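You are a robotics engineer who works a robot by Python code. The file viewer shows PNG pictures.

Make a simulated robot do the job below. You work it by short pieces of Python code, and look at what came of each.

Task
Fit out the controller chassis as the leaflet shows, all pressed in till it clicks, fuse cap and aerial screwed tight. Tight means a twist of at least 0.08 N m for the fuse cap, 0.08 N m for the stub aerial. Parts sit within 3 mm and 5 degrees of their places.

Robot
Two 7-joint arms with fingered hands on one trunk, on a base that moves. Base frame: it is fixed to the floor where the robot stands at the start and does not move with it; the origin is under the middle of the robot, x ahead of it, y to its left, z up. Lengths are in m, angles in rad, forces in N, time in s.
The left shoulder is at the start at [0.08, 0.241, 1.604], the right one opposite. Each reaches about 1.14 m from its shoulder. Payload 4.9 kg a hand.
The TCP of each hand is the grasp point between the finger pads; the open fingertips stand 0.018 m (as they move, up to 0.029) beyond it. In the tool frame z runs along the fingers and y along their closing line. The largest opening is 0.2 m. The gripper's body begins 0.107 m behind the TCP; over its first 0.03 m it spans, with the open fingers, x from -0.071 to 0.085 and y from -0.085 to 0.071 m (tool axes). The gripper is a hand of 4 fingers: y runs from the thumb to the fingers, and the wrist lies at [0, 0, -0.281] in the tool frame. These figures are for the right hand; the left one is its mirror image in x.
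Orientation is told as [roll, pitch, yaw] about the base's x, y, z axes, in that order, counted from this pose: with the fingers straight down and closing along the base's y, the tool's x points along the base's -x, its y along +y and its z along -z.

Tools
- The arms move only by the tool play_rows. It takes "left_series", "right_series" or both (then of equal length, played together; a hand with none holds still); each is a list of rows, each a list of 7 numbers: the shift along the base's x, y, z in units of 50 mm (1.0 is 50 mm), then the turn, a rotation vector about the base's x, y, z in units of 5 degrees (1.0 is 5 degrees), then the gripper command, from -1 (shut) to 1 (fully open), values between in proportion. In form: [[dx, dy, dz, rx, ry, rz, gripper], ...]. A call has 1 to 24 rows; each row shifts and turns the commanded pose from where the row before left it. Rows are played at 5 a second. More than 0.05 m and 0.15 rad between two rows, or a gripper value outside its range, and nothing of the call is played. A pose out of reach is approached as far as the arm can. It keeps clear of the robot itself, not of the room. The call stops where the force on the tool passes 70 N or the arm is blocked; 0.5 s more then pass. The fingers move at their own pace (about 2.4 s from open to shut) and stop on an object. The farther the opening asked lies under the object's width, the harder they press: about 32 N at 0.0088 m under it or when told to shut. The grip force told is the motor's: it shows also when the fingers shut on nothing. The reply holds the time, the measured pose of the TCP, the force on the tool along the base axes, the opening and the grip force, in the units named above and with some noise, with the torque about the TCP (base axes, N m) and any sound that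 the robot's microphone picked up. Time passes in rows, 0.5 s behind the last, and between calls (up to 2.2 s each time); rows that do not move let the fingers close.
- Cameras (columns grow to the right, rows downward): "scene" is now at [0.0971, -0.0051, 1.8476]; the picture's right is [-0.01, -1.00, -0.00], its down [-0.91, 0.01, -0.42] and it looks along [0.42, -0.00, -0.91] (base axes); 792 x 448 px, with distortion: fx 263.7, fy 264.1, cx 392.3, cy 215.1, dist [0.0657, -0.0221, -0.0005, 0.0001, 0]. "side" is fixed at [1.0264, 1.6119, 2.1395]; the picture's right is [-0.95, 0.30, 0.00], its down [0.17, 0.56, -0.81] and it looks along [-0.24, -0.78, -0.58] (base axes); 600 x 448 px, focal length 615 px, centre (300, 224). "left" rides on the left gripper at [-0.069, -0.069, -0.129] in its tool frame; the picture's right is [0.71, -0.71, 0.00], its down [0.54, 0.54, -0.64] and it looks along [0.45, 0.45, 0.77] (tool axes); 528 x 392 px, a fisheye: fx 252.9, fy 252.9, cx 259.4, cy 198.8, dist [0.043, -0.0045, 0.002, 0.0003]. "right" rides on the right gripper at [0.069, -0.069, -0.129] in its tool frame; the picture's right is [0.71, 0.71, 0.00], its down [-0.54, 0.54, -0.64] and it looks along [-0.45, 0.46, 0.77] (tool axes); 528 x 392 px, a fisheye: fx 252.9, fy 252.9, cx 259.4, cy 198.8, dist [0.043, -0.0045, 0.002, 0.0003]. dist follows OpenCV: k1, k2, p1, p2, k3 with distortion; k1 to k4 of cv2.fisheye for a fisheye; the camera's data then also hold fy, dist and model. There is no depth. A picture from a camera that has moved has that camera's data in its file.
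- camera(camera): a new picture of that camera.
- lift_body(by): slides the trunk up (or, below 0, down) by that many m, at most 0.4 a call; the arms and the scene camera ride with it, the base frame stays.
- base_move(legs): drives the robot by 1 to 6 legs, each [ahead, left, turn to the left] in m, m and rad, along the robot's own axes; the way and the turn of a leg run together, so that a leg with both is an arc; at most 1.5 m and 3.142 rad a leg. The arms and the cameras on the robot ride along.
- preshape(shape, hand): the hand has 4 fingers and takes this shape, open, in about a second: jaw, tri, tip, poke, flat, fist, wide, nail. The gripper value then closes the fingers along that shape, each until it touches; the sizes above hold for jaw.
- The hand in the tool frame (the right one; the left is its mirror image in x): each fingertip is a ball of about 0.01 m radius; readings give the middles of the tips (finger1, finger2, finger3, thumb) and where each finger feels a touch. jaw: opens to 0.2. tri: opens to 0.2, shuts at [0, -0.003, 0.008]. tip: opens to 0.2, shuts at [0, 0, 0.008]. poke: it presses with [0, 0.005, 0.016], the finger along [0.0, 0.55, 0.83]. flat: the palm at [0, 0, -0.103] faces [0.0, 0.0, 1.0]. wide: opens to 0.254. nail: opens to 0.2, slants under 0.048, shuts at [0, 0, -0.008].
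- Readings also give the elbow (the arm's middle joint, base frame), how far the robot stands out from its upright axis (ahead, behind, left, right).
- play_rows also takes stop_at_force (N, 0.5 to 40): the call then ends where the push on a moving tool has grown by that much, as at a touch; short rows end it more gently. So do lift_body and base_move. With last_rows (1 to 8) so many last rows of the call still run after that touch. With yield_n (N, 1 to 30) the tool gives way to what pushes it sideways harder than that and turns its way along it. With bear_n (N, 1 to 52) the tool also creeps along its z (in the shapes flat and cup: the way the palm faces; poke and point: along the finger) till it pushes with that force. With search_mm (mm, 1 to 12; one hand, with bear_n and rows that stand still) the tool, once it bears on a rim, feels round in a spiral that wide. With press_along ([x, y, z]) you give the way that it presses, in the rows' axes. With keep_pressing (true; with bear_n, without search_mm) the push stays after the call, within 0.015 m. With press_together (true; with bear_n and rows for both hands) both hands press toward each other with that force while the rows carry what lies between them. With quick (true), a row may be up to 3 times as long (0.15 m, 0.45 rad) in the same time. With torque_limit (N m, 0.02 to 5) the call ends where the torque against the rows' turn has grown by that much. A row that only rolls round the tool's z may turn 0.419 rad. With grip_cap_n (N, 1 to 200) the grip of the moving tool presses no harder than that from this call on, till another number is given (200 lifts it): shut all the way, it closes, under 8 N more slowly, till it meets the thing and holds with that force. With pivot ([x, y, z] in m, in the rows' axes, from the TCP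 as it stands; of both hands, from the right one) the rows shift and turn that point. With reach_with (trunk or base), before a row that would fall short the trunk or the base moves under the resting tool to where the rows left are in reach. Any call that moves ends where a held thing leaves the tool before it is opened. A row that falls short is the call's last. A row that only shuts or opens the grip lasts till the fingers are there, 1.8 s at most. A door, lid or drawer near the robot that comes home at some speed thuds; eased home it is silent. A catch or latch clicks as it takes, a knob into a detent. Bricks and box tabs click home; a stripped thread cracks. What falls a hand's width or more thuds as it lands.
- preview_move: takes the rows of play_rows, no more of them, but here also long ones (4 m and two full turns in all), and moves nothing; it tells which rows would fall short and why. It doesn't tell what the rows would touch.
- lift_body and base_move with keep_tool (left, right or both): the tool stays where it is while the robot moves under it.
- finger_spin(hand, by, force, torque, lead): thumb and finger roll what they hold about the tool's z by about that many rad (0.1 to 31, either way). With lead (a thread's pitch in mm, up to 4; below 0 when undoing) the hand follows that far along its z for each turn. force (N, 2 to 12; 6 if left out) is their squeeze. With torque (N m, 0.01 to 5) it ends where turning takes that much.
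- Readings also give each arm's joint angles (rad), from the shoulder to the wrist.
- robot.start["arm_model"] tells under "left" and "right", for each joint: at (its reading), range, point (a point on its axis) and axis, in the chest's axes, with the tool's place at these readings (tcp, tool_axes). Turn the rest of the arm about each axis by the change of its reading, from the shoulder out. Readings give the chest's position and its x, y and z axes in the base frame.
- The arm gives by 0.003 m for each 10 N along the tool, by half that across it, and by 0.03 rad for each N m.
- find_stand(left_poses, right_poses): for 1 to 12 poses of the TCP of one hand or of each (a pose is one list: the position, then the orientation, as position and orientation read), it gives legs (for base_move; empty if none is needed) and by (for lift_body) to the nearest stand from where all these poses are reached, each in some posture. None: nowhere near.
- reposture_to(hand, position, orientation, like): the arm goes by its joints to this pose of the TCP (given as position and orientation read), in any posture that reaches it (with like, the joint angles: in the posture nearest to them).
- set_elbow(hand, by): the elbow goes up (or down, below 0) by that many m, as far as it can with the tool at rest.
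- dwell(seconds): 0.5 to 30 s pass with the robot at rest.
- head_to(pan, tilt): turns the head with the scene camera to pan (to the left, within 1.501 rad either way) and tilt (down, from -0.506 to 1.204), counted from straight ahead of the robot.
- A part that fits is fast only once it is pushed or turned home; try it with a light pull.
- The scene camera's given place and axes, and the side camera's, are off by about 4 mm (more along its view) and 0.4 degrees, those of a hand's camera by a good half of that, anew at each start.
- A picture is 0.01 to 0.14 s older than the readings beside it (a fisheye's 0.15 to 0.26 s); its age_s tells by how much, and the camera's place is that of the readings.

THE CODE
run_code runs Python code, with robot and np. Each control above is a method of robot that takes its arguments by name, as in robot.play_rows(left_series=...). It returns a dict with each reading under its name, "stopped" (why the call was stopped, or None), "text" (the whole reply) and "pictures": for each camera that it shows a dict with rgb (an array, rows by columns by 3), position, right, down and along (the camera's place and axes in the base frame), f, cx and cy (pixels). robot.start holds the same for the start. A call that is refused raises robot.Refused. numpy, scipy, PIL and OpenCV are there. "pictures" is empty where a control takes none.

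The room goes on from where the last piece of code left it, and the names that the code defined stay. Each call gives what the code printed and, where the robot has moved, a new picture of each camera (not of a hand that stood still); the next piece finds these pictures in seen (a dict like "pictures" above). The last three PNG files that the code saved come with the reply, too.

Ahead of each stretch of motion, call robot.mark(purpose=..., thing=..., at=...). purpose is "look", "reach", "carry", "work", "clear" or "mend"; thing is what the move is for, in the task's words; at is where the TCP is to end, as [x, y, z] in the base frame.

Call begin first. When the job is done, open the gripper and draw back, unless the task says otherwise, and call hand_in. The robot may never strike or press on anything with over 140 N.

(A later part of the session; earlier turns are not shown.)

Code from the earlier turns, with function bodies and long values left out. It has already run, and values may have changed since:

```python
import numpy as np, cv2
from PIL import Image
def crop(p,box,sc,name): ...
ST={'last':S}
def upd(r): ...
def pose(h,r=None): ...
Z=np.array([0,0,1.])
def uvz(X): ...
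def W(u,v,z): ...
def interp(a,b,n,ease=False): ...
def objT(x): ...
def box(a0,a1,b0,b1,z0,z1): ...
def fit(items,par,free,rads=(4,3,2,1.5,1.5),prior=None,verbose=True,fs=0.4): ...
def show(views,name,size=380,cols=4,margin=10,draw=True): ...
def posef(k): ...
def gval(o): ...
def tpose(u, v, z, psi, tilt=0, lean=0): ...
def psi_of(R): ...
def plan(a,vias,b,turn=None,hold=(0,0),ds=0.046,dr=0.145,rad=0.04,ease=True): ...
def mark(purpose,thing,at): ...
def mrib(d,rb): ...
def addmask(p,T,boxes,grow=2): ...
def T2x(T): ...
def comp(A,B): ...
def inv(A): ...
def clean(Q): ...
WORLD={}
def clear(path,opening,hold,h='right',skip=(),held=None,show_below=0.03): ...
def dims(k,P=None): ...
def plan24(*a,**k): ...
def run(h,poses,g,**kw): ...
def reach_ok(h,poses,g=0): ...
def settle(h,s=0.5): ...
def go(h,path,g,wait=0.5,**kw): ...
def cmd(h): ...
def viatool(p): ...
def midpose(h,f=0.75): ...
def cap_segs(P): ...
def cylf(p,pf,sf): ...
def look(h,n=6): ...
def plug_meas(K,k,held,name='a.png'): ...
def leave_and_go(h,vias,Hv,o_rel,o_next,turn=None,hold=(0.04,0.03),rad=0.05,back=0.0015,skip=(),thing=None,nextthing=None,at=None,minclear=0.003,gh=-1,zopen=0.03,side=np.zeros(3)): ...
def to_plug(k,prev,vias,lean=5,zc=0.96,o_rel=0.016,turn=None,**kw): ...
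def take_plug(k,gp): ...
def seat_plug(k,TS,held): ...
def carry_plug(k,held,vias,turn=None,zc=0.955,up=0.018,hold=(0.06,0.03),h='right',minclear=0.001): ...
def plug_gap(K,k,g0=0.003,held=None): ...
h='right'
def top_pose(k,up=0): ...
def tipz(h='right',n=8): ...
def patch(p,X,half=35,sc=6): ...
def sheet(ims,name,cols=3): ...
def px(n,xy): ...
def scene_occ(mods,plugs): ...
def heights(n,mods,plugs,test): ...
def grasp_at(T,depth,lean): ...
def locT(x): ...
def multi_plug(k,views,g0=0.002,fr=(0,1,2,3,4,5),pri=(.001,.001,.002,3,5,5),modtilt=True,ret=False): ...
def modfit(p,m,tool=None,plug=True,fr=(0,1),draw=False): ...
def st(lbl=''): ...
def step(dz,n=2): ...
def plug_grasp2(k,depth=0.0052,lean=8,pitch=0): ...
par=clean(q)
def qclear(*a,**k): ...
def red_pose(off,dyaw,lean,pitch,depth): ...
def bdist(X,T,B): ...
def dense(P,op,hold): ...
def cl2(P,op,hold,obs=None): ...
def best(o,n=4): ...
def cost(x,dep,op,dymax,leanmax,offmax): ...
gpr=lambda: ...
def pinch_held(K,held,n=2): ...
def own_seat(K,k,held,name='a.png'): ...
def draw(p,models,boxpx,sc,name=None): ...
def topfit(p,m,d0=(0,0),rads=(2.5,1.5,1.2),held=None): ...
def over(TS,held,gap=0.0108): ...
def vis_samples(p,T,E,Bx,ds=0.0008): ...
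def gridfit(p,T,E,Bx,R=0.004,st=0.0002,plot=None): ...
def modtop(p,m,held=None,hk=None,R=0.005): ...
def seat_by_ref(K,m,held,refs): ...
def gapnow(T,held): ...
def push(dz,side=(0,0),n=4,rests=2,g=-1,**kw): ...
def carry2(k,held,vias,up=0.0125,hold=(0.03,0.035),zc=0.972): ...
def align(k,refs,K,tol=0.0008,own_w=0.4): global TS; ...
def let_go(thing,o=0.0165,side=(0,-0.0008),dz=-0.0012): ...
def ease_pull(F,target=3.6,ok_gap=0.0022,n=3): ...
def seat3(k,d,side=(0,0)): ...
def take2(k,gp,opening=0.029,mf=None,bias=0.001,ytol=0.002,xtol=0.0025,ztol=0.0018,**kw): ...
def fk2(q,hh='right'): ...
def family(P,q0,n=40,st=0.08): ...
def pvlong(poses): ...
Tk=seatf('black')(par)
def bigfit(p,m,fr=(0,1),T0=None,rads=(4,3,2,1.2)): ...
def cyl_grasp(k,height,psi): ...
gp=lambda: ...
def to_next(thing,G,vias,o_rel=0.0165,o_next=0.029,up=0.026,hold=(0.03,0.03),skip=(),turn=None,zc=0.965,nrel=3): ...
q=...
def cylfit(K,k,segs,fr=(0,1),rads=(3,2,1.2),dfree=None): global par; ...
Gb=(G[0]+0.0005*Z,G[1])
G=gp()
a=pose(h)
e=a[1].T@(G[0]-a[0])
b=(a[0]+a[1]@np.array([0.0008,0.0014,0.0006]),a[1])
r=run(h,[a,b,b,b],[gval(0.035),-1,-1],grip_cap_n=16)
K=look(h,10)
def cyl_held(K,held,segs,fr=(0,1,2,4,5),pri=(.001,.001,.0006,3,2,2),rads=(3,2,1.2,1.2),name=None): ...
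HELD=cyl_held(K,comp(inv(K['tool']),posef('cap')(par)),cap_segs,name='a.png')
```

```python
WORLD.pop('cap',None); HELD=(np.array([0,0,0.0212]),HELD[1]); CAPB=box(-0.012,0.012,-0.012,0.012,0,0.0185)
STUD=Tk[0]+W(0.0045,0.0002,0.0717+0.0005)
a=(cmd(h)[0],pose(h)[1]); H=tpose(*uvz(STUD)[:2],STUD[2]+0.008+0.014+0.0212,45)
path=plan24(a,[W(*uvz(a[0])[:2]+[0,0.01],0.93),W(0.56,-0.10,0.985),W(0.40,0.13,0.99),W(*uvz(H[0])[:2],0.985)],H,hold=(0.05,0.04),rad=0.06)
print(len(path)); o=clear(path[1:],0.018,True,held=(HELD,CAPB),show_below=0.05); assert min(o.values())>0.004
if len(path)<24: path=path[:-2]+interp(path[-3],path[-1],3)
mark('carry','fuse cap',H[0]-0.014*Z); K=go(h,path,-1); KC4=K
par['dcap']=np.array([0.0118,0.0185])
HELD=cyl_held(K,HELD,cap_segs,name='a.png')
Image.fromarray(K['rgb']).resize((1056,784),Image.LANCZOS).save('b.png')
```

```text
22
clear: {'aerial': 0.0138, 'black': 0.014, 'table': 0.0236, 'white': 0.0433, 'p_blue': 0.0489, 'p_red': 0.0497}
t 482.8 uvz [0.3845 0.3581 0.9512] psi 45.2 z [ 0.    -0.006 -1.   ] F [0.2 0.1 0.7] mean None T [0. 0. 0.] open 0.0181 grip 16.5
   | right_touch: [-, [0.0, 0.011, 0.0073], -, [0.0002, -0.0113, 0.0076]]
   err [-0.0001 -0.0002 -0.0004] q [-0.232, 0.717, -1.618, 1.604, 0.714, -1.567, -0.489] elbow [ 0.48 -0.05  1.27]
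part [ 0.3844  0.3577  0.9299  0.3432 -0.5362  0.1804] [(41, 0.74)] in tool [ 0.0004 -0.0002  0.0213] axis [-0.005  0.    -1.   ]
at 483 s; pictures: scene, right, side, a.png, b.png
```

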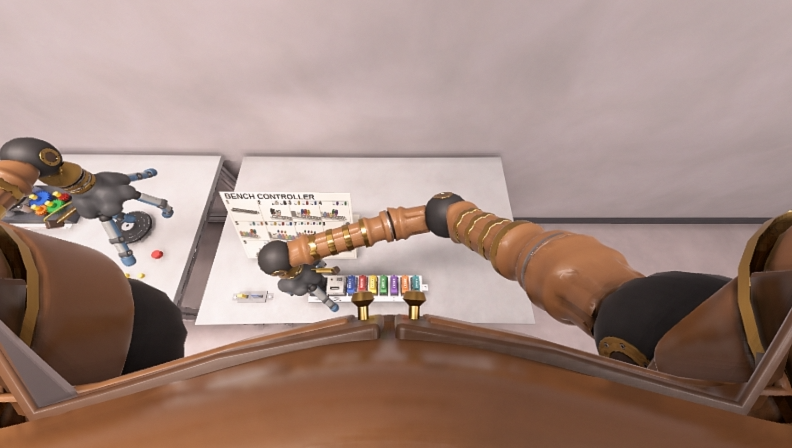

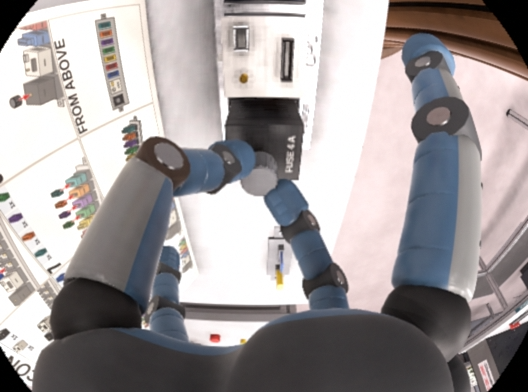

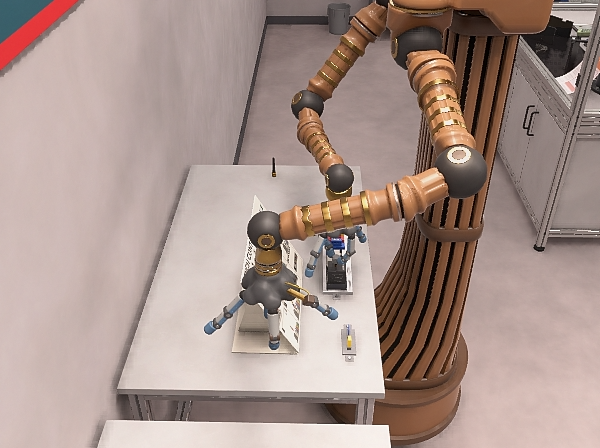

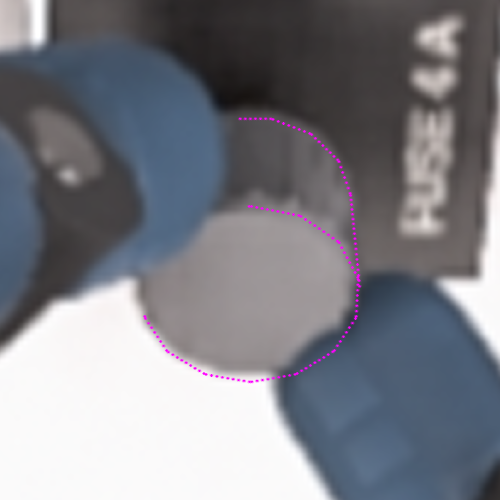

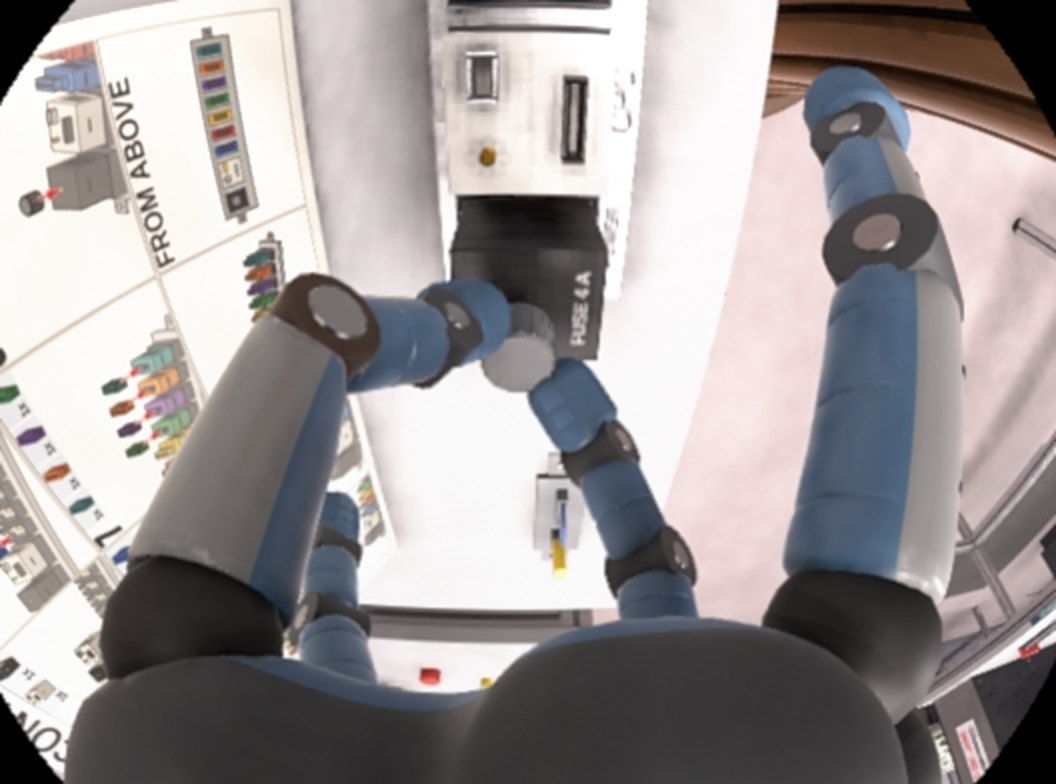

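```python
K=look(h,20); KC4=K
def cyl_held2(K,held,segs,dk,dfr,fr=(0,1),rads=(2,1.5,1.2,1.2)):
    p=viatool(K); P=dict(par,h=T2x(comp(K['tool'],held))); pf=lambda P:objT(P['h']); mf=cylf(p,pf,segs)
    fre={'h':list(fr)}; 
    if dfr: fre[dk]=list(dfr)
    q=fit([(p,pf,mf)],P,fre,rads=rads,verbose=False); held=comp(inv(K['tool']),pf(q))
    print('part',q['h'].round(4),q[dk],q['_res'],'in tool',held[0].round(4)); return held,(p,[(pf(q),mf(q))]),q
h1,v1,_=cyl_held2(K,HELD,cap_segs,'dcap',()); h2,v2,q2=cyl_held2(K,HELD,cap_segs,'dcap',(0,1))
Km=dict(K); Km=addmask(viatool(K),comp(K['tool'],HELD),[CAPB],1)
Tb_,dx,rs=bigfit(Km,'black',rads=(3,2,1.2)); print('black',dx,rs); print('black z free',bigfit(Km,'black',fr=(0,1,2),rads=(3,2,1.2))[1:])
Tw_,dxw,rs=bigfit(Km,'white',rads=(3,2,1.2)); print('white',dxw,rs)
show([v1,v2,(Km,[(Tb_,mrib(dims('black'),par['drib']))]),(Km,[(Tw_,mrib(dims('white'),par['drib']))])],'a.png',450,margin=8)
```

```text
part [ 0.3849  0.3564  0.9299  0.3432 -0.5362  0.1804] [0.0118 0.0185] [(41, 0.36)] in tool [ 0.0009 -0.0014  0.0213]
part [ 0.3851  0.3565  0.9299  0.3432 -0.5362  0.1804] [0.012  0.0182] [(43, 0.24)] in tool [ 0.0007 -0.0015  0.0213]
black [0.0007 0.0012] [(68, 0.3)]
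black z free (array([0.0009, 0.0008, 0.001 ]), [(68, 0.28)])
white [0.0011 0.0008] [(144, 0.19)]
at 483 s; pictures: a.png
```

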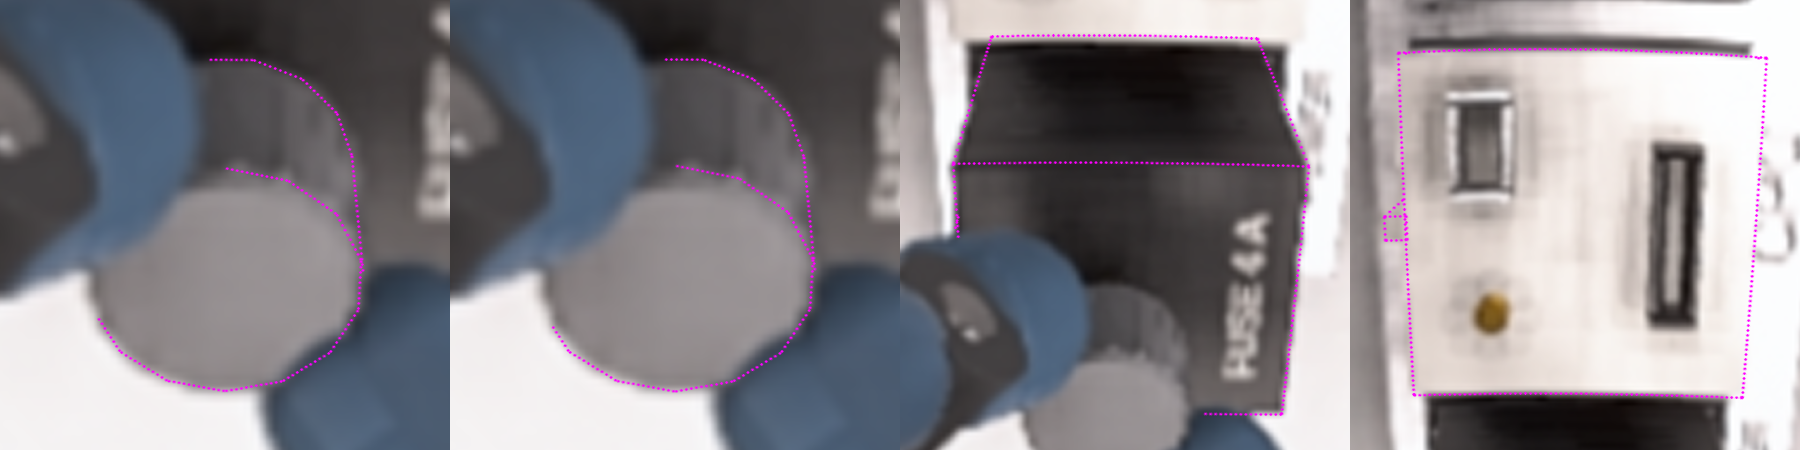

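```python
HELD=(np.array([0.0002,-0.0006,0.0213]),HELD[1]); TS=(Tb_[0]+Tb_[1]@np.array([0.004,0,0.0717+0.0003]),Tb_[1]); print(uvz(TS[0]),uvz(comp(pose(h),HELD)[0]))
a=pose(h); b=(a[0]+W(0,0.002,-0.0105),a[1]); mark('work','fuse cap',a[0]-0.022*Z)
r=run(h,[a]+interp(a,b,2)+[b],-1)
K=look(h,12); Km=addmask(viatool(K),comp(K['tool'],HELD),[CAPB],1); Tb_,dx,rs=bigfit(Km,'black',rads=(3,2,1.2)); TS=(Tb_[0]+Tb_[1]@np.array([0.004,0,0.0717+0.0003]),Tb_[1])
d=uvz(comp(K['tool'],HELD)[0]-TS[0]); print('cap-stud base',d,dx,rs,'meas-cmd',uvz(pose(h)[0]-cmd(h)[0]))
a=pose(h); sh=np.array([-d[0],-d[1]+0.0004])*0.6; b=(a[0]+W(sh[0],sh[1],-0.001),a[1]); c=(b[0]-(d[2]-0.001)*Z,a[1])
r=run(h,[a,b]+interp(b,c,7),-1,stop_at_force=2.5); print('gap',gapnow(TS,HELD),uvz(cmd(h)[0]))
K=look(h,8); crop(K,(205,105,335,225),6,'a.png')
```

```text
[0.3848 0.3595 0.9082] [0.3848 0.3575 0.9299]
t 483.9 uvz [0.3825 0.3609 0.9407] psi 45.2 z [ 0.    -0.004 -1.   ] F [-0.1 -0.7 -0.6] mean None T [ 0.    0.   -0.01] open 0.0181 grip 15.8
   | right_touch: [-, [0.0004, 0.011, 0.0083], -, [0.0002, -0.0106, 0.0076]]
cap-stud base [-0.0004  0.002   0.0112] [-0.0009  0.    ] [(83, 0.27)] meas-cmd [-0.0021  0.0004 -0.0014]
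t 485.0 uvz [0.385  0.3599 0.9406] psi 45.2 z [ 0.    -0.004 -1.   ] F [-0.5  0.8 -0.9] mean None T [ 0.01 -0.01  0.  ] open 0.0181 grip 15.7
   | right_touch: [-, [0.0001, 0.0109, 0.0079], -, [0.0, -0.0106, 0.0086]]
   | stopped in row 3 (right hand): the force on the tool changed by as much as was asked; the commanded pose now lies on the row's line, as far along as the tool got
gap 0.011091802012087704 [0.385  0.3595 0.9419]
at 485 s; pictures: scene, right, side, a.png
```

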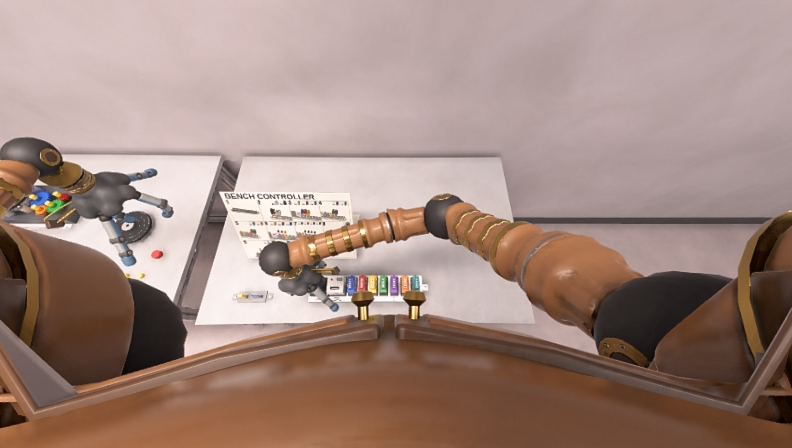

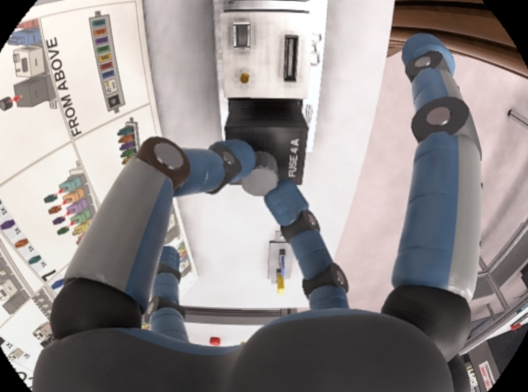

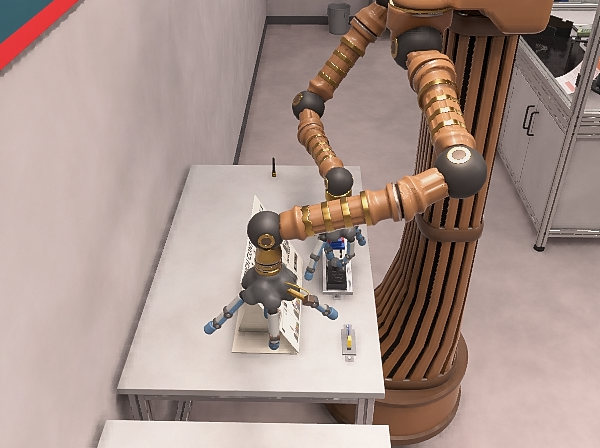

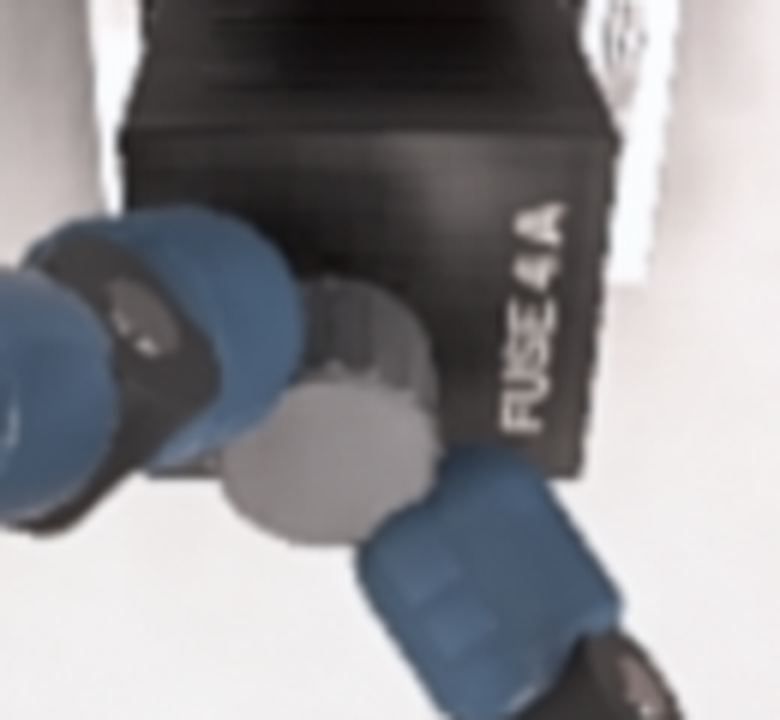

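```python
Km=addmask(viatool(K),comp(K['tool'],HELD),[CAPB],1); Tb_,dx,rs=bigfit(Km,'black',rads=(3,2,1.2)); TS=(Tb_[0]+Tb_[1]@np.array([0.004,0,0.0717+0.0003]),Tb_[1])
d=uvz(comp(K['tool'],HELD)[0]-TS[0]); print('cap-stud base',d,dx,rs)
F,r=push(-0.010,n=6,rests=0,stop_at_force=5)
K=look(h,8); crop(K,(205,105,335,225),6,'a.png')
Km=addmask(viatool(K),comp(K['tool'],HELD),[CAPB],1); Tb_,dx,rs=bigfit(Km,'black',rads=(3,2,1.2)); TS=(Tb_[0]+Tb_[1]@np.array([0.004,0,0.0717+0.0003]),Tb_[1])
d=uvz(comp(K['tool'],HELD)[0]-TS[0]); print('cap-stud base',d,dx,rs)
```

```text
cap-stud base [0.0011 0.0005 0.0111] [0.0001 0.0005] [(79, 0.17)]
t 486.8 cmd z 0.9353 meas [0.384  0.3594 0.9358] gap 6.3 F [-1.  -0.5  1. ] T [0.01, 0.02, -0.01] None stopped in row 6 (right hand): the force on the tool changed by as much as was asked; the commanded pose now lies on the row's line, as far along as the tool got [None, [-0.0001, 0.0106, 0.0078], None, [0.0001, -0.0117, 0.0076]]
cap-stud base [ 0.0002 -0.0012  0.0063] [0.     0.0017] [(71, 0.19)]
at 487 s; pictures: scene, right, side, a.png
```

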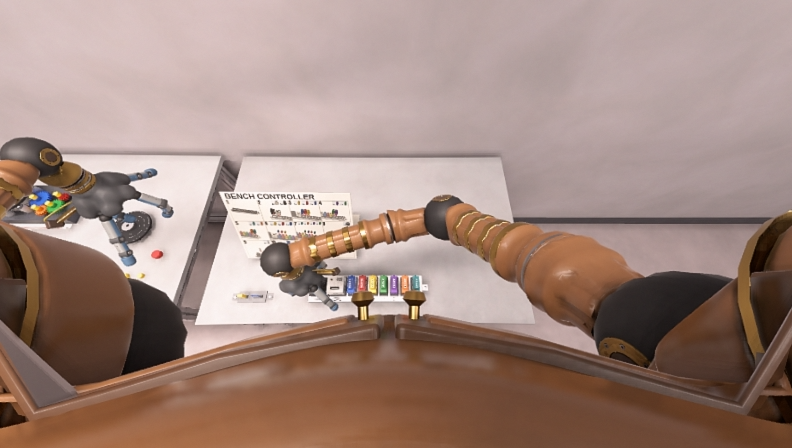

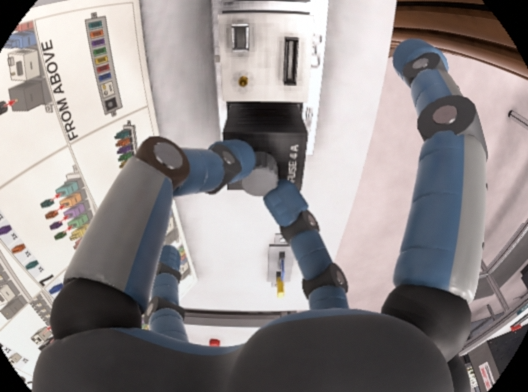

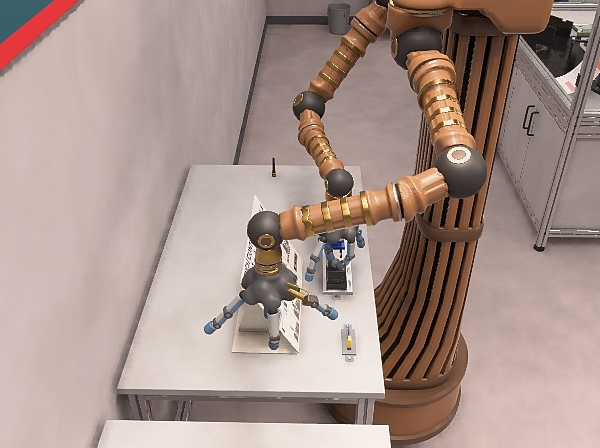

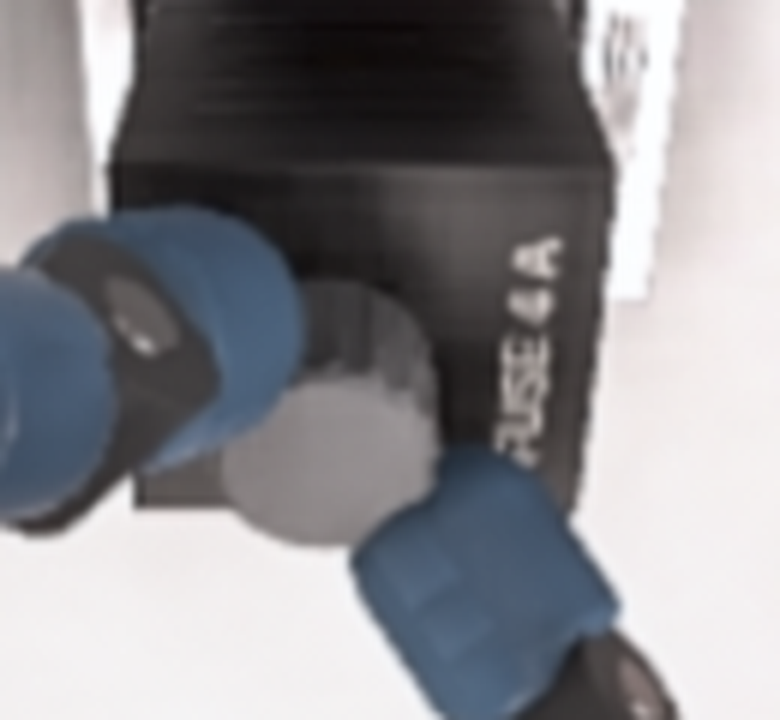

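```python
mark('work','fuse cap',pose(h)[0]-0.005*Z)
r=robot.finger_spin(hand='right',by=6.3,force=6,torque=0.11,lead=1.5); upd(r); print(r['text'])
K=look(h,10); KC5=K; crop(K,(205,105,335,225),6,'a.png')
```

```text
time_s: 506.1
left_position: [0.7851, 0.6008, 1.1013]
left_orientation: [0.001, -0.007, 2.987]
left_contact_force: [-0.6, -0.7, -1.0]
left_mean force: [-0.07, -0.05, -0.02]
left_torque: [0.01, -0.01, -0.02]
left_opening: 0.0744
left_finger_force: 0.1
left_shape: tip
left_fingertips: [[-0.1456, 0.0001, -0.0126], [0.0007, 0.0466, 0.008], [0.1445, 0.0002, -0.0118], [-0.0004, -0.0468, 0.008]]
left_joint angles: [1.752, 1.346, -1.838, 1.651, 1.318, -1.333, -1.45]
left_elbow: [0.3862, 0.6659, 1.4968]
right_position: [0.4791, 0.2188, 0.9338]
right_orientation: [0.01, -0.002, -2.699]
right_contact_force: [-0.5, -0.1, -0.2]
right_mean force: [0.34, -0.14, 0.04]
right_torque: [-0.01, 0.01, 0.02]
right_opening: 0.0271
right_finger_force: 0.0
right_shape: tip
right_fingertips: [[0.1454, 0.0005, -0.0132], [-0.0004, 0.0242, 0.0084], [-0.1452, -0.0002, -0.0125], [0.0, -0.0228, 0.0078]]
right_joint angles: [-0.733, 0.241, -0.609, 1.562, 0.129, -1.763, 2.166]
right_elbow: [0.2587, -0.1379, 1.1798]
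trunk travel left (down, up): [-0.623, 0.217]
robot x, y, heading: [0.1442, 0.036, -0.315]
stands out: [0.595, 0.3, 0.832, 0.345]
chest position: [0.1448, 0.0429, 1.6054]
chest axes: [[0.9504, -0.3111, -0.0019], [0.3111, 0.9504, -0.0038], [0.003, 0.003, 1.0]]
head pan, tilt: [-0.01, 1.138]
fingers rolled: 6.301
strokes: 3
at 506 s; pictures: scene, right, side, a.png
```

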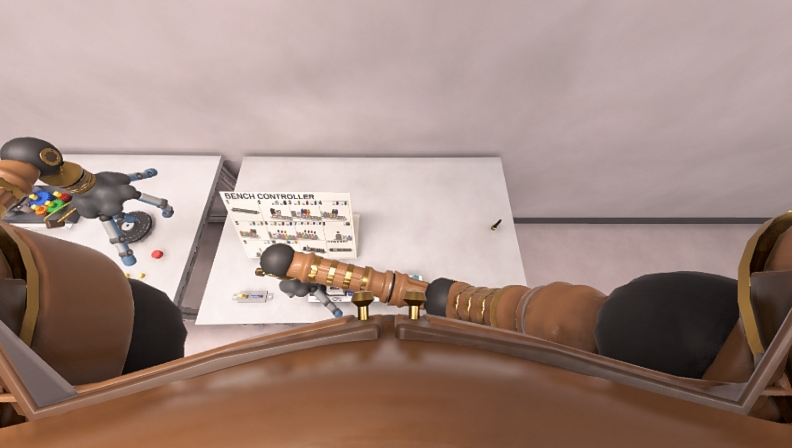

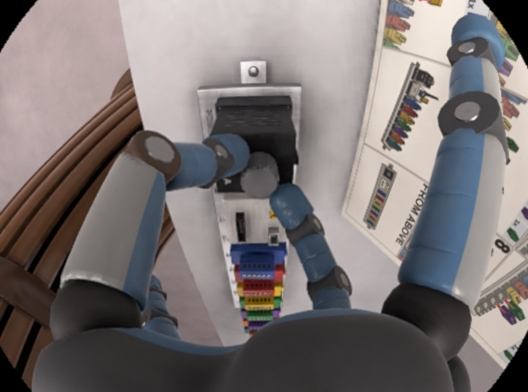

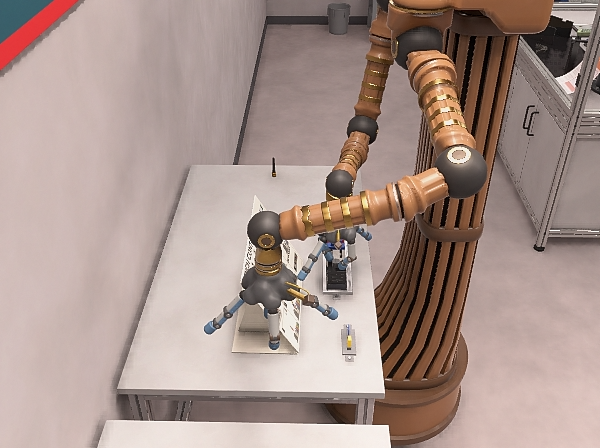

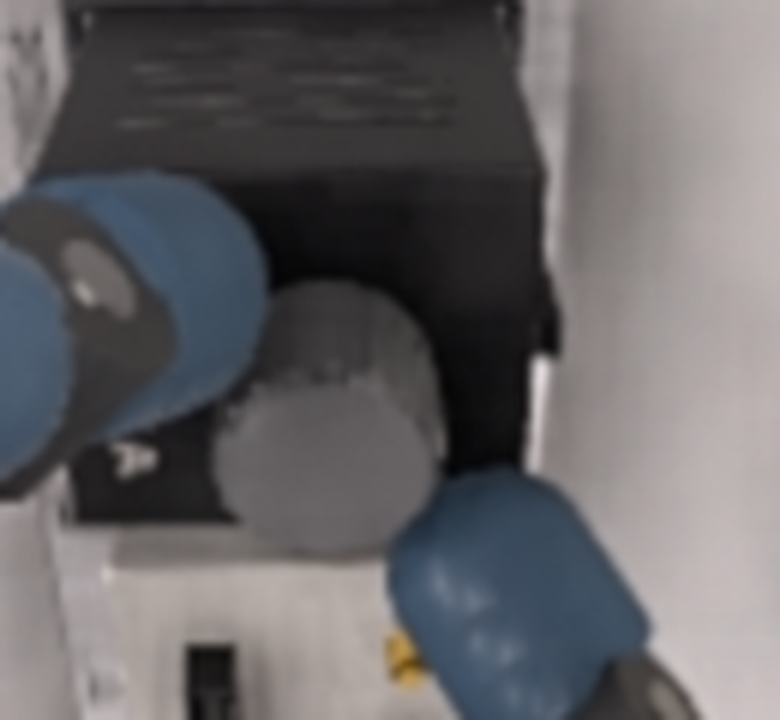

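```python
def cap_on_stud(K,g0,name=None):
    Km=addmask(viatool(K),(TS[0]+g0*Z,TS[1]),[CAPB],1); T,dx,rs=bigfit(Km,'black',rads=(3,2,1.2)); S_=T[0]+T[1]@np.array([0.004,0,0.0717+0.0003])
    p=viatool(K); P=dict(par,h=T2x((S_+g0*Z,T[1])),dcap=np.array([0.012,0.0182])); pf=lambda P:objT(P['h']); mf=cylf(p,pf,cap_segs)
    q=fit([(p,pf,mf)],P,{'h':[2]},rads=(4,3,2,1.2),verbose=False); q2=fit([(p,pf,mf)],clean(q),{'h':[0,1]},rads=(2,1.2),verbose=False)
    print('module',dx,rs,'cap gap %.1f'%((q['h'][2]-S_[2])*1e3),q['_res'],'then xy',((q2['h']-q['h'])[:2]*1e3).round(1),q2['_res'],'stud in tool',(K['tool'][1].T@(S_-K['tool'][0])).round(4))
    if name: show([(p,[(pf(q),mf(q)),(T,mrib(dims('black'),par['drib']))])],name,600,margin=8)
    return S_,q['h'][2]-S_[2]
cap_on_stud(KC5,0.004,'a.png'); print(psi_of(pose(h)[1]),uvz(pose(h)[0]),uvz(cmd(h)[0]))
crop(KC5,(205,200,315,345),6,'b.png')
```

```text
module [-0.0004  0.0021] [(76, 0.26)] cap gap 2.3 [(44, 0.51)] then xy [0.6 0. ] [(39, 0.4)] stud in tool [-0.0002  0.0001  0.0256]
-135.94016295278433 [0.3837 0.3609 0.9338] [0.3843 0.359  0.9341]
at 506 s; pictures: scene, side, a.png, b.png
```

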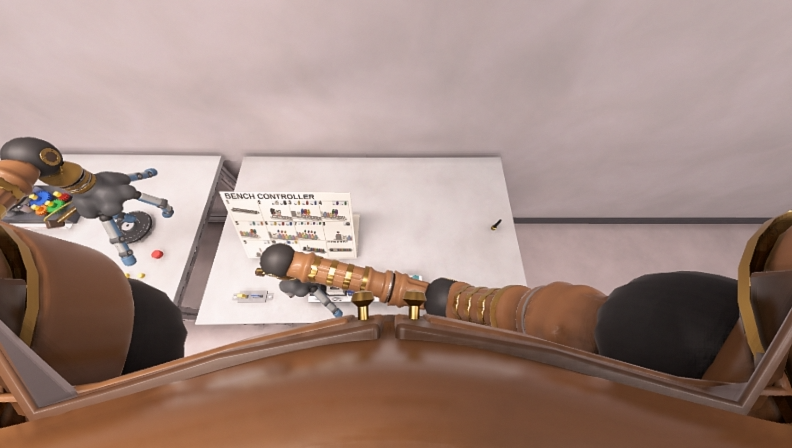

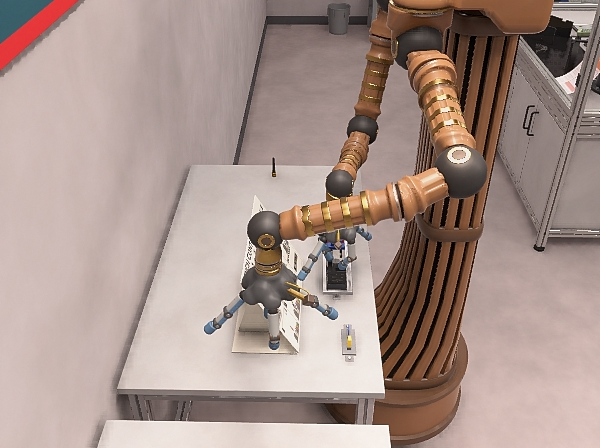

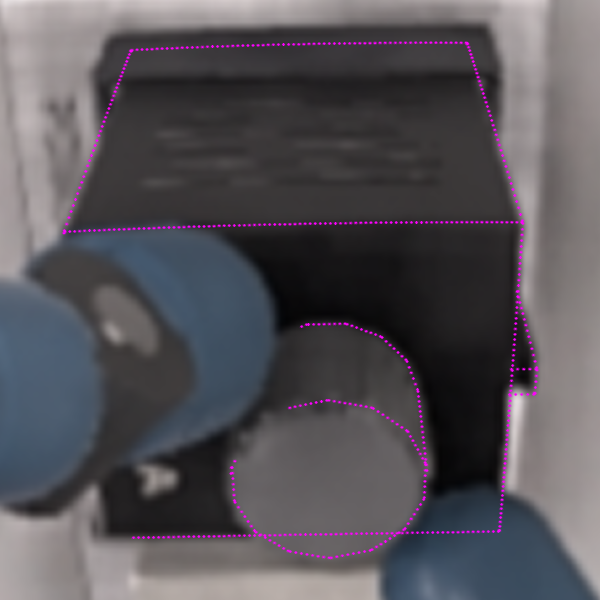

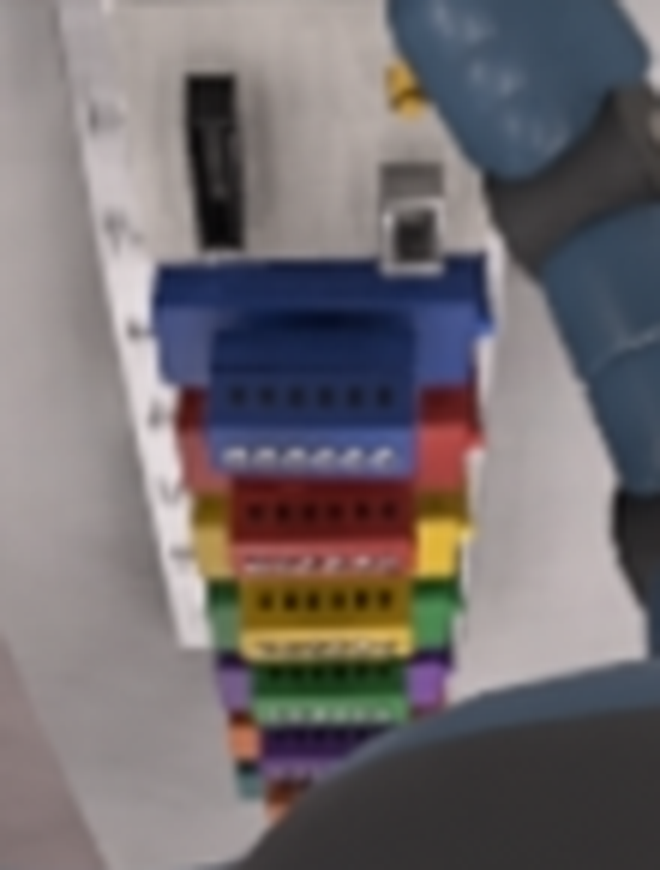

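```python
def roll_rows(deg,g,per=23.5):
    zt=pose(h)[1][:,2]; n=int(np.ceil(abs(deg)/per)); w=zt*(deg/n)/5
    return [[0,0,0,*map(float,w),float(g)] for i in range(n)]
def say(r,l=''):
    print(l,'t %.1f'%r['time_s'],uvz(pose(h)[0]).round(4),'psi %.1f'%psi_of(pose(h)[1]),'F',uvz(np.array(r['right_contact_force'])).round(1),'T',r['right_torque'],'open',r['right_opening'],'grip',r['right_finger_force'],r.get('heard'),r['stopped'],r.get('right_touch'))
def back_and_grip(psi_to,o,cap,dz=0,opened=False,sh=(0,0)):
    d=(psi_to-psi_of(pose(h)[1]))%360
    rows=([] if opened else [[0,0,0,0,0,0,gval(o)]])+roll_rows(-d,gval(o))
    s=W(sh[0],sh[1],dz)/0.05
    rows+=[[*map(float,s),0,0,0,gval(o)],[0,0,0,0,0,0,-1],[0,0,0,0,0,0,-1]]
    r=robot.play_rows(right_series=rows,grip_cap_n=cap); upd(r); say(r,'back'); return r
def stroke(deg,lim,per=23.5):
    r=robot.play_rows(right_series=roll_rows(deg,-1,per),torque_limit=lim); upd(r); say(r,'turn'); return r
print(robot.preview_move(right_series=roll_rows(-204,0))['text'][:200])
P=pose(h)
for ps in (68,30,0,-40,-72): print(ps,best(cl2(tpose(0.385,0.359,0.930,ps),0.02,True),3),best(cl2(tpose(0.385,0.359,0.930,ps),0.032,False),2))
```

```text
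every row is in reach
right fingertips at the last pose, as now bent (base frame): [[0.384, 0.106, 0.948], [0.461, 0.232, 0.926], [0.574, 0.327, 0.946], [0.497, 0.202, 0.926]]
68 {'black': 4.1, 'black_rib': 7.2, 'p_blue': 14.4} {'black': 4.1, 'black_rib': 7.2}
30 {'black': 4.1, 'black_rib': 15.4, 'white': 26.1} {'black': 4.1, 'black_rib': 17.4}
0 {'black': 4.1, 'black_rib': 23.3, 'white': 24.3} {'black': 4.1, 'leaflet': 12.1}
-40 {'black': 4.1, 'black_rib': 13.8, 'white': 27.5} {'black': 4.1, 'black_rib': 15.4}
-72 {'black': 4.1, 'black_rib': 7.2, 'p_blue': 16.8} {'black': 4.1, 'black_rib': 7.1}
at 506 s; pictures: scene, side
```

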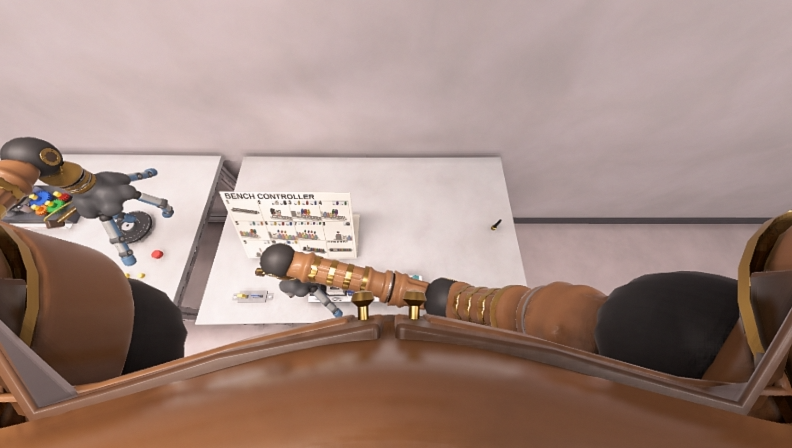

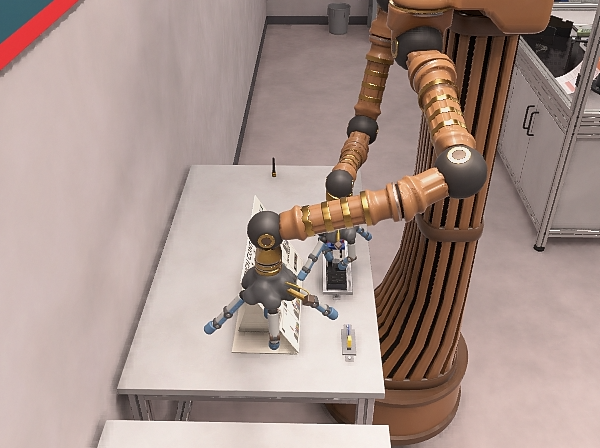

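```python
mark('work','fuse cap',pose(h)[0]-0.003*Z)
r=back_and_grip(72,0.032,5.5,dz=0.0,opened=True); K=look(h,8); cap_on_stud(K,0.0025)
r=stroke(148,0.08,per=21.2); K=look(h,8); cap_on_stud(K,0.002,'a.png')
```

```text
back t 510.0 [0.3838 0.3597 0.9349] psi 71.9 F [-0.5 -0.1 -0.4] T [-0.02, 0.0, 0.0] open 0.018 grip 5.2 None None [None, [0.0008, 0.012, 0.0089], None, [-0.0006, -0.0109, 0.0094]]
module [-0.0008  0.0024] [(66, 0.19)] cap gap 2.9 [(37, 1.15)] then xy [-0.5 -0.9] [(39, 0.34)] stud in tool [-0.0009  0.001   0.0267]
turn t 511.9 [0.3841 0.3599 0.9348] psi -76.0 F [-1.  -0.9  0. ] T [-0.01, -0.07, 0.03] open 0.0172 grip 5.3 None None [None, [0.0006, 0.0109, 0.0097], None, [0.0001, -0.0118, 0.0096]]
module [-0.0002  0.0012] [(80, 0.16)] cap gap 2.9 [(39, 0.51)] then xy [0.4 0.6] [(39, 0.39)] stud in tool [ 0.     -0.0002  0.0266]
at 512 s; pictures: scene, right, side, a.png
```

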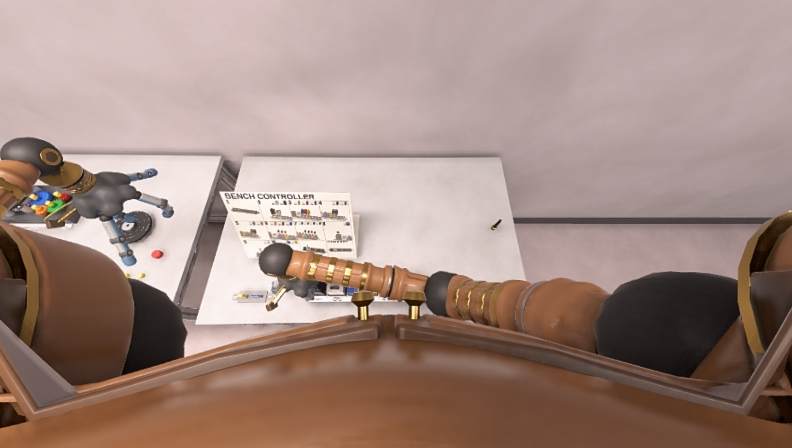

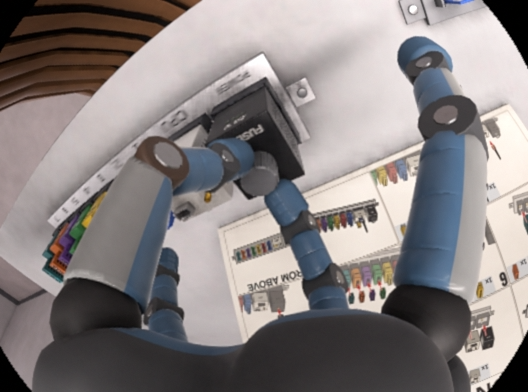

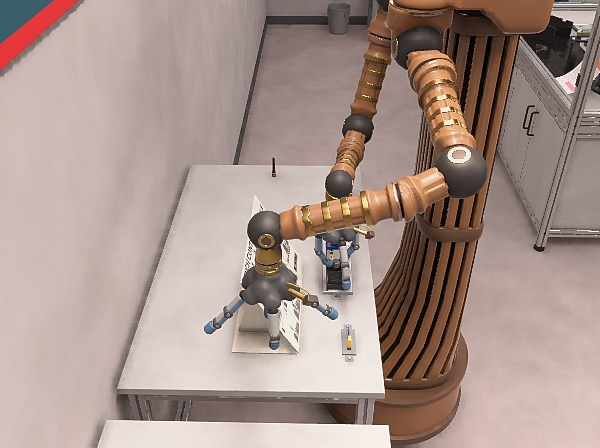

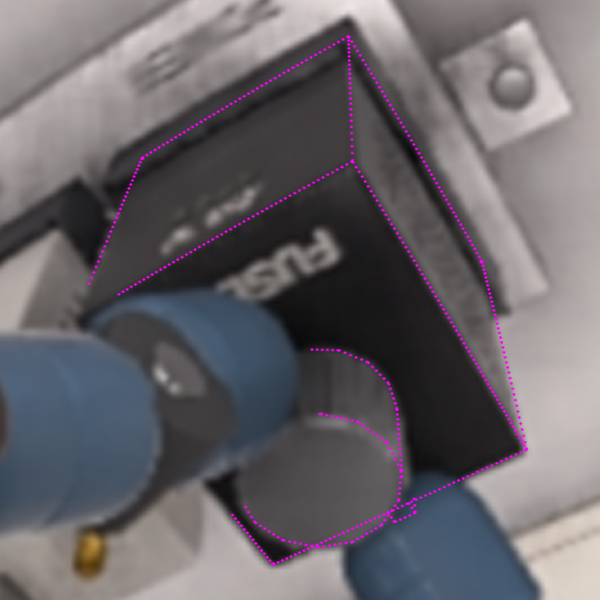

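```python
print(ST['last']['right_fingertips']); KS=[look(h,16)]
r=back_and_grip(72,0.032,5.5,dz=-0.0015); print(r['right_fingertips']); K=look(h,8); cap_on_stud(K,0.0025)
r=stroke(148,0.08,per=21.2); K=look(h,16); KS.append(K); cap_on_stud(K,0.002)
ims=[Image.fromarray(p['rgb']).crop((215,110,310,205)).resize((665,665),Image.BICUBIC) for p in KS]; sheet(ims,'a.png',2)
```

```text
[[0.1187, 0.0002, 0.0051], [0.0002, 0.0189, 0.0089], [-0.118, -0.0004, 0.0041], [-0.0005, -0.019, 0.0083]]
back t 516.3 [0.385  0.36   0.9331] psi 71.8 F [-0.6  0.5 -1. ] T [-0.01, 0.03, -0.04] open 0.0163 grip 5.6 None None [None, [0.0005, 0.0121, 0.0092], None, [-0.0002, -0.0116, 0.0089]]
[[0.1317, -0.0002, -0.0025], [0.0002, 0.0189, 0.0089], [-0.1328, -0.0002, -0.0024], [0.0005, -0.0192, 0.0086]]
module [-0.0002  0.0013] [(49, 0.16)] cap gap 3.4 [(45, 0.55)] then xy [0.4 0.1] [(43, 0.24)] stud in tool [0.0002 0.0009 0.0249]
turn t 518.0 [0.3837 0.3592 0.9315] psi -76.3 F [0.2 0.8 0.7] T [0.04, -0.02, 0.03] open 0.0172 grip 5.7 None None [None, [0.0008, 0.0129, 0.0089], None, [-0.0006, -0.0123, 0.0088]]
module [-0.0008  0.0007] [(80, 0.39)] cap gap 2.1 [(40, 0.67)] then xy [0.3 0.8] [(39, 0.36)] stud in tool [0.0004 0.     0.0233]
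at 518 s; pictures: scene, side, a.png
```

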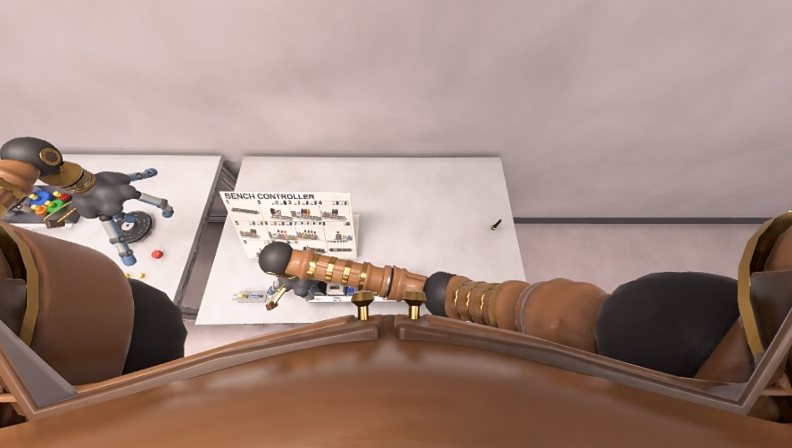

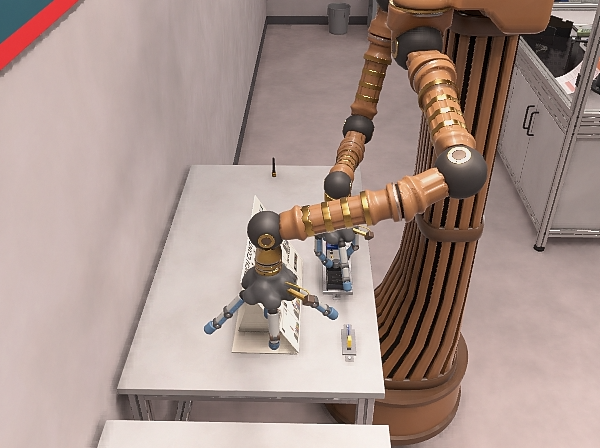

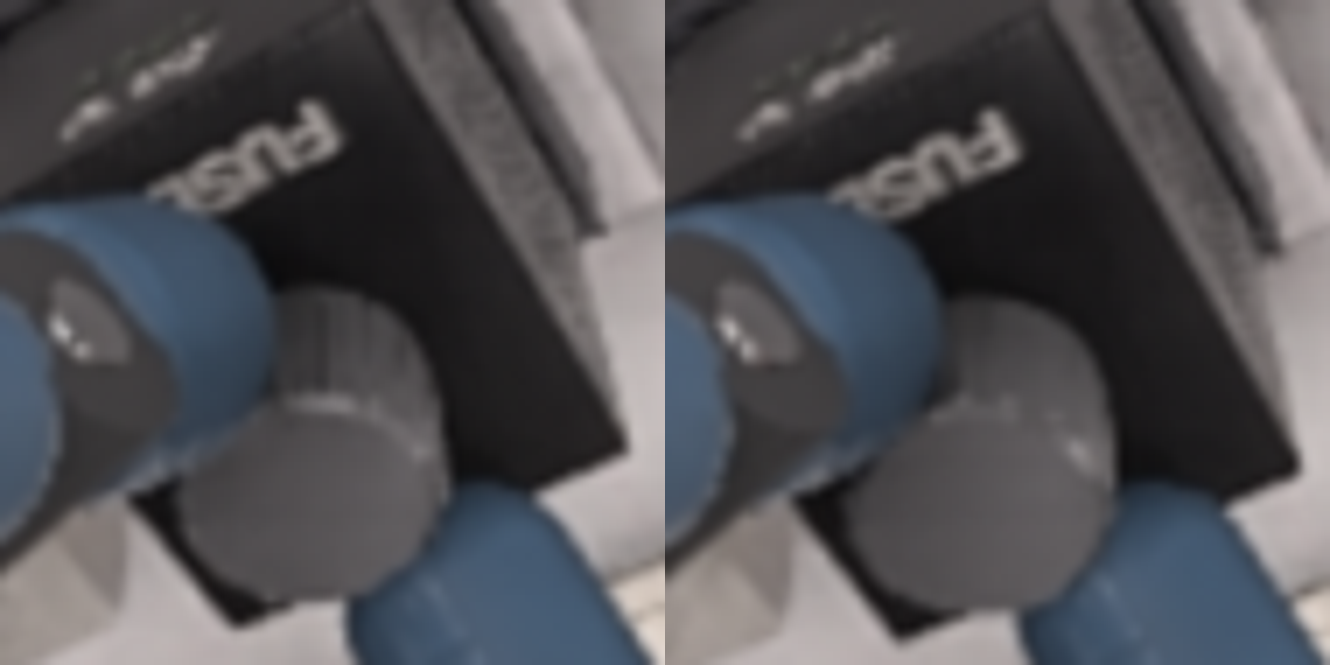

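```python
for i in range(3):
    r=back_and_grip(72,0.032,5.5,dz=-0.0007 if cmd(h)[0][2]>0.9308 else 0)
    r=stroke(148,0.08,per=21.2); K=look(h,12); KS.append(K); cap_on_stud(K,0.001)
    if r['stopped'] or r.get('heard') or abs(r['right_torque'][2])>0.07: break
print(r['text'])
```

```text
back t 522.4 [0.3839 0.3597 0.9313] psi 72.3 F [0.1 0.3 0.1] T [-0.01, -0.01, -0.01] open 0.0179 grip 5.4 None None [None, [0.0015, 0.0121, 0.0081], None, [-0.0004, -0.011, 0.0089]]
turn t 524.2 [0.384  0.3593 0.9321] psi -76.0 F [ 0.9  0.4 -0.2] T [0.0, -0.02, 0.01] open 0.0176 grip 5.3 None None [None, [-0.0001, 0.0115, 0.0091], None, [-0.001, -0.0111, 0.0088]]
module [0.0002 0.0001] [(72, 0.59)] cap gap 2.6 [(37, 0.45)] then xy [0.1 1.1] [(37, 0.44)] stud in tool [-0.0003  0.0006  0.0239]
back t 528.7 [0.3842 0.3592 0.9316] psi 72.1 F [-1.4  0.4  0.2] T [-0.02, 0.02, 0.02] open 0.0175 grip 5.8 None None [None, [0.0, 0.0121, 0.0091], None, [-0.0006, -0.0124, 0.009]]
turn t 530.7 [0.3841 0.3578 0.9308] psi -76.2 F [-0.   1.4 -0.3] T [0.03, -0.02, 0.01] open 0.018 grip 5.1 None None [None, [0.0011, 0.0107, 0.0089], None, [-0.0001, -0.0124, 0.009]]
module [-0.0007 -0.0003] [(81, 0.19)] cap gap 2.1 [(41, 0.67)] then xy [0.1 0.6] [(44, 0.34)] stud in tool [0.001  0.     0.0226]
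back t 535.0 [0.3851 0.3598 0.9291] psi 72.5 F [-0.8 -0.2  1.3] T [-0.02, 0.0, -0.01] open 0.0206 grip 5.0 None None [None, [-0.0002, 0.0119, 0.0093], None, [-0.001, -0.0118, 0.0075]]
turn t 536.9 [0.3841 0.3598 0.929 ] psi -75.9 F [0.1 2.1 0.2] T [0.03, -0.02, 0.1] open 0.021 grip 5.7 None None [None, [0.0014, 0.0118, 0.0088], None, [0.001, -0.0107, 0.0081]]
module [-0.0004  0.0013] [(79, 0.25)] cap gap 1.0 [(40, 0.54)] then xy [0.1 0.5] [(45, 0.4)] stud in tool [0.0007 0.0002 0.0208]
time_s: 536.9
left_position: [0.785, 0.6009, 1.1013]
left_orientation: [0.001, -0.007, 2.987]
left_contact_force: [-1.1, 0.1, -0.4]
left_torque: [-0.05, 0.01, 0.0]
left_opening: 0.0744
left_finger_force: 0.0
left_shape: tip
left_fingertips: [[-0.1456, 0.0001, -0.0126], [0.0007, 0.0466, 0.008], [0.1445, 0.0002, -0.0118], [-0.0004, -0.0468, 0.008]]
left_joint angles: [1.752, 1.347, -1.838, 1.653, 1.318, -1.333, -1.449]
left_elbow: [0.3881, 0.6657, 1.4956]
right_position: [0.4792, 0.2176, 0.929]
right_orientation: [-0.032, -0.038, -1.65]
right_contact_force: [0.8, 1.9, 0.2]
right_torque: [0.03, -0.02, 0.1]
right_opening: 0.021
right_finger_force: 5.7
right_shape: tip
right_fingertips: [[0.1217, 0.0, 0.0035], [0.003, 0.02, 0.0083], [-0.1178, 0.0009, 0.0046], [-0.0004, -0.0194, 0.0065]]
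right_touch: [-, [0.0014, 0.0118, 0.0088], -, [0.001, -0.0107, 0.0081]]
right_joint angles: [-0.675, 0.284, -0.698, 1.518, 0.195, -1.778, 1.148]
right_elbow: [0.2785, -0.1351, 1.182]
right joints allow a turn about the tool's z of: [1.92, -4.887]
trunk travel left (down, up): [-0.623, 0.217]
robot x, y, heading: [0.1442, 0.0359, -0.315]
stands out: [0.595, 0.3, 0.832, 0.344]
chest position: [0.1449, 0.0433, 1.6053]
chest axes: [[0.9504, -0.311, -0.0019], [0.311, 0.9504, -0.004], [0.003, 0.0032, 1.0]]
head pan, tilt: [-0.01, 1.138]
at 537 s; pictures: scene, right, side
```

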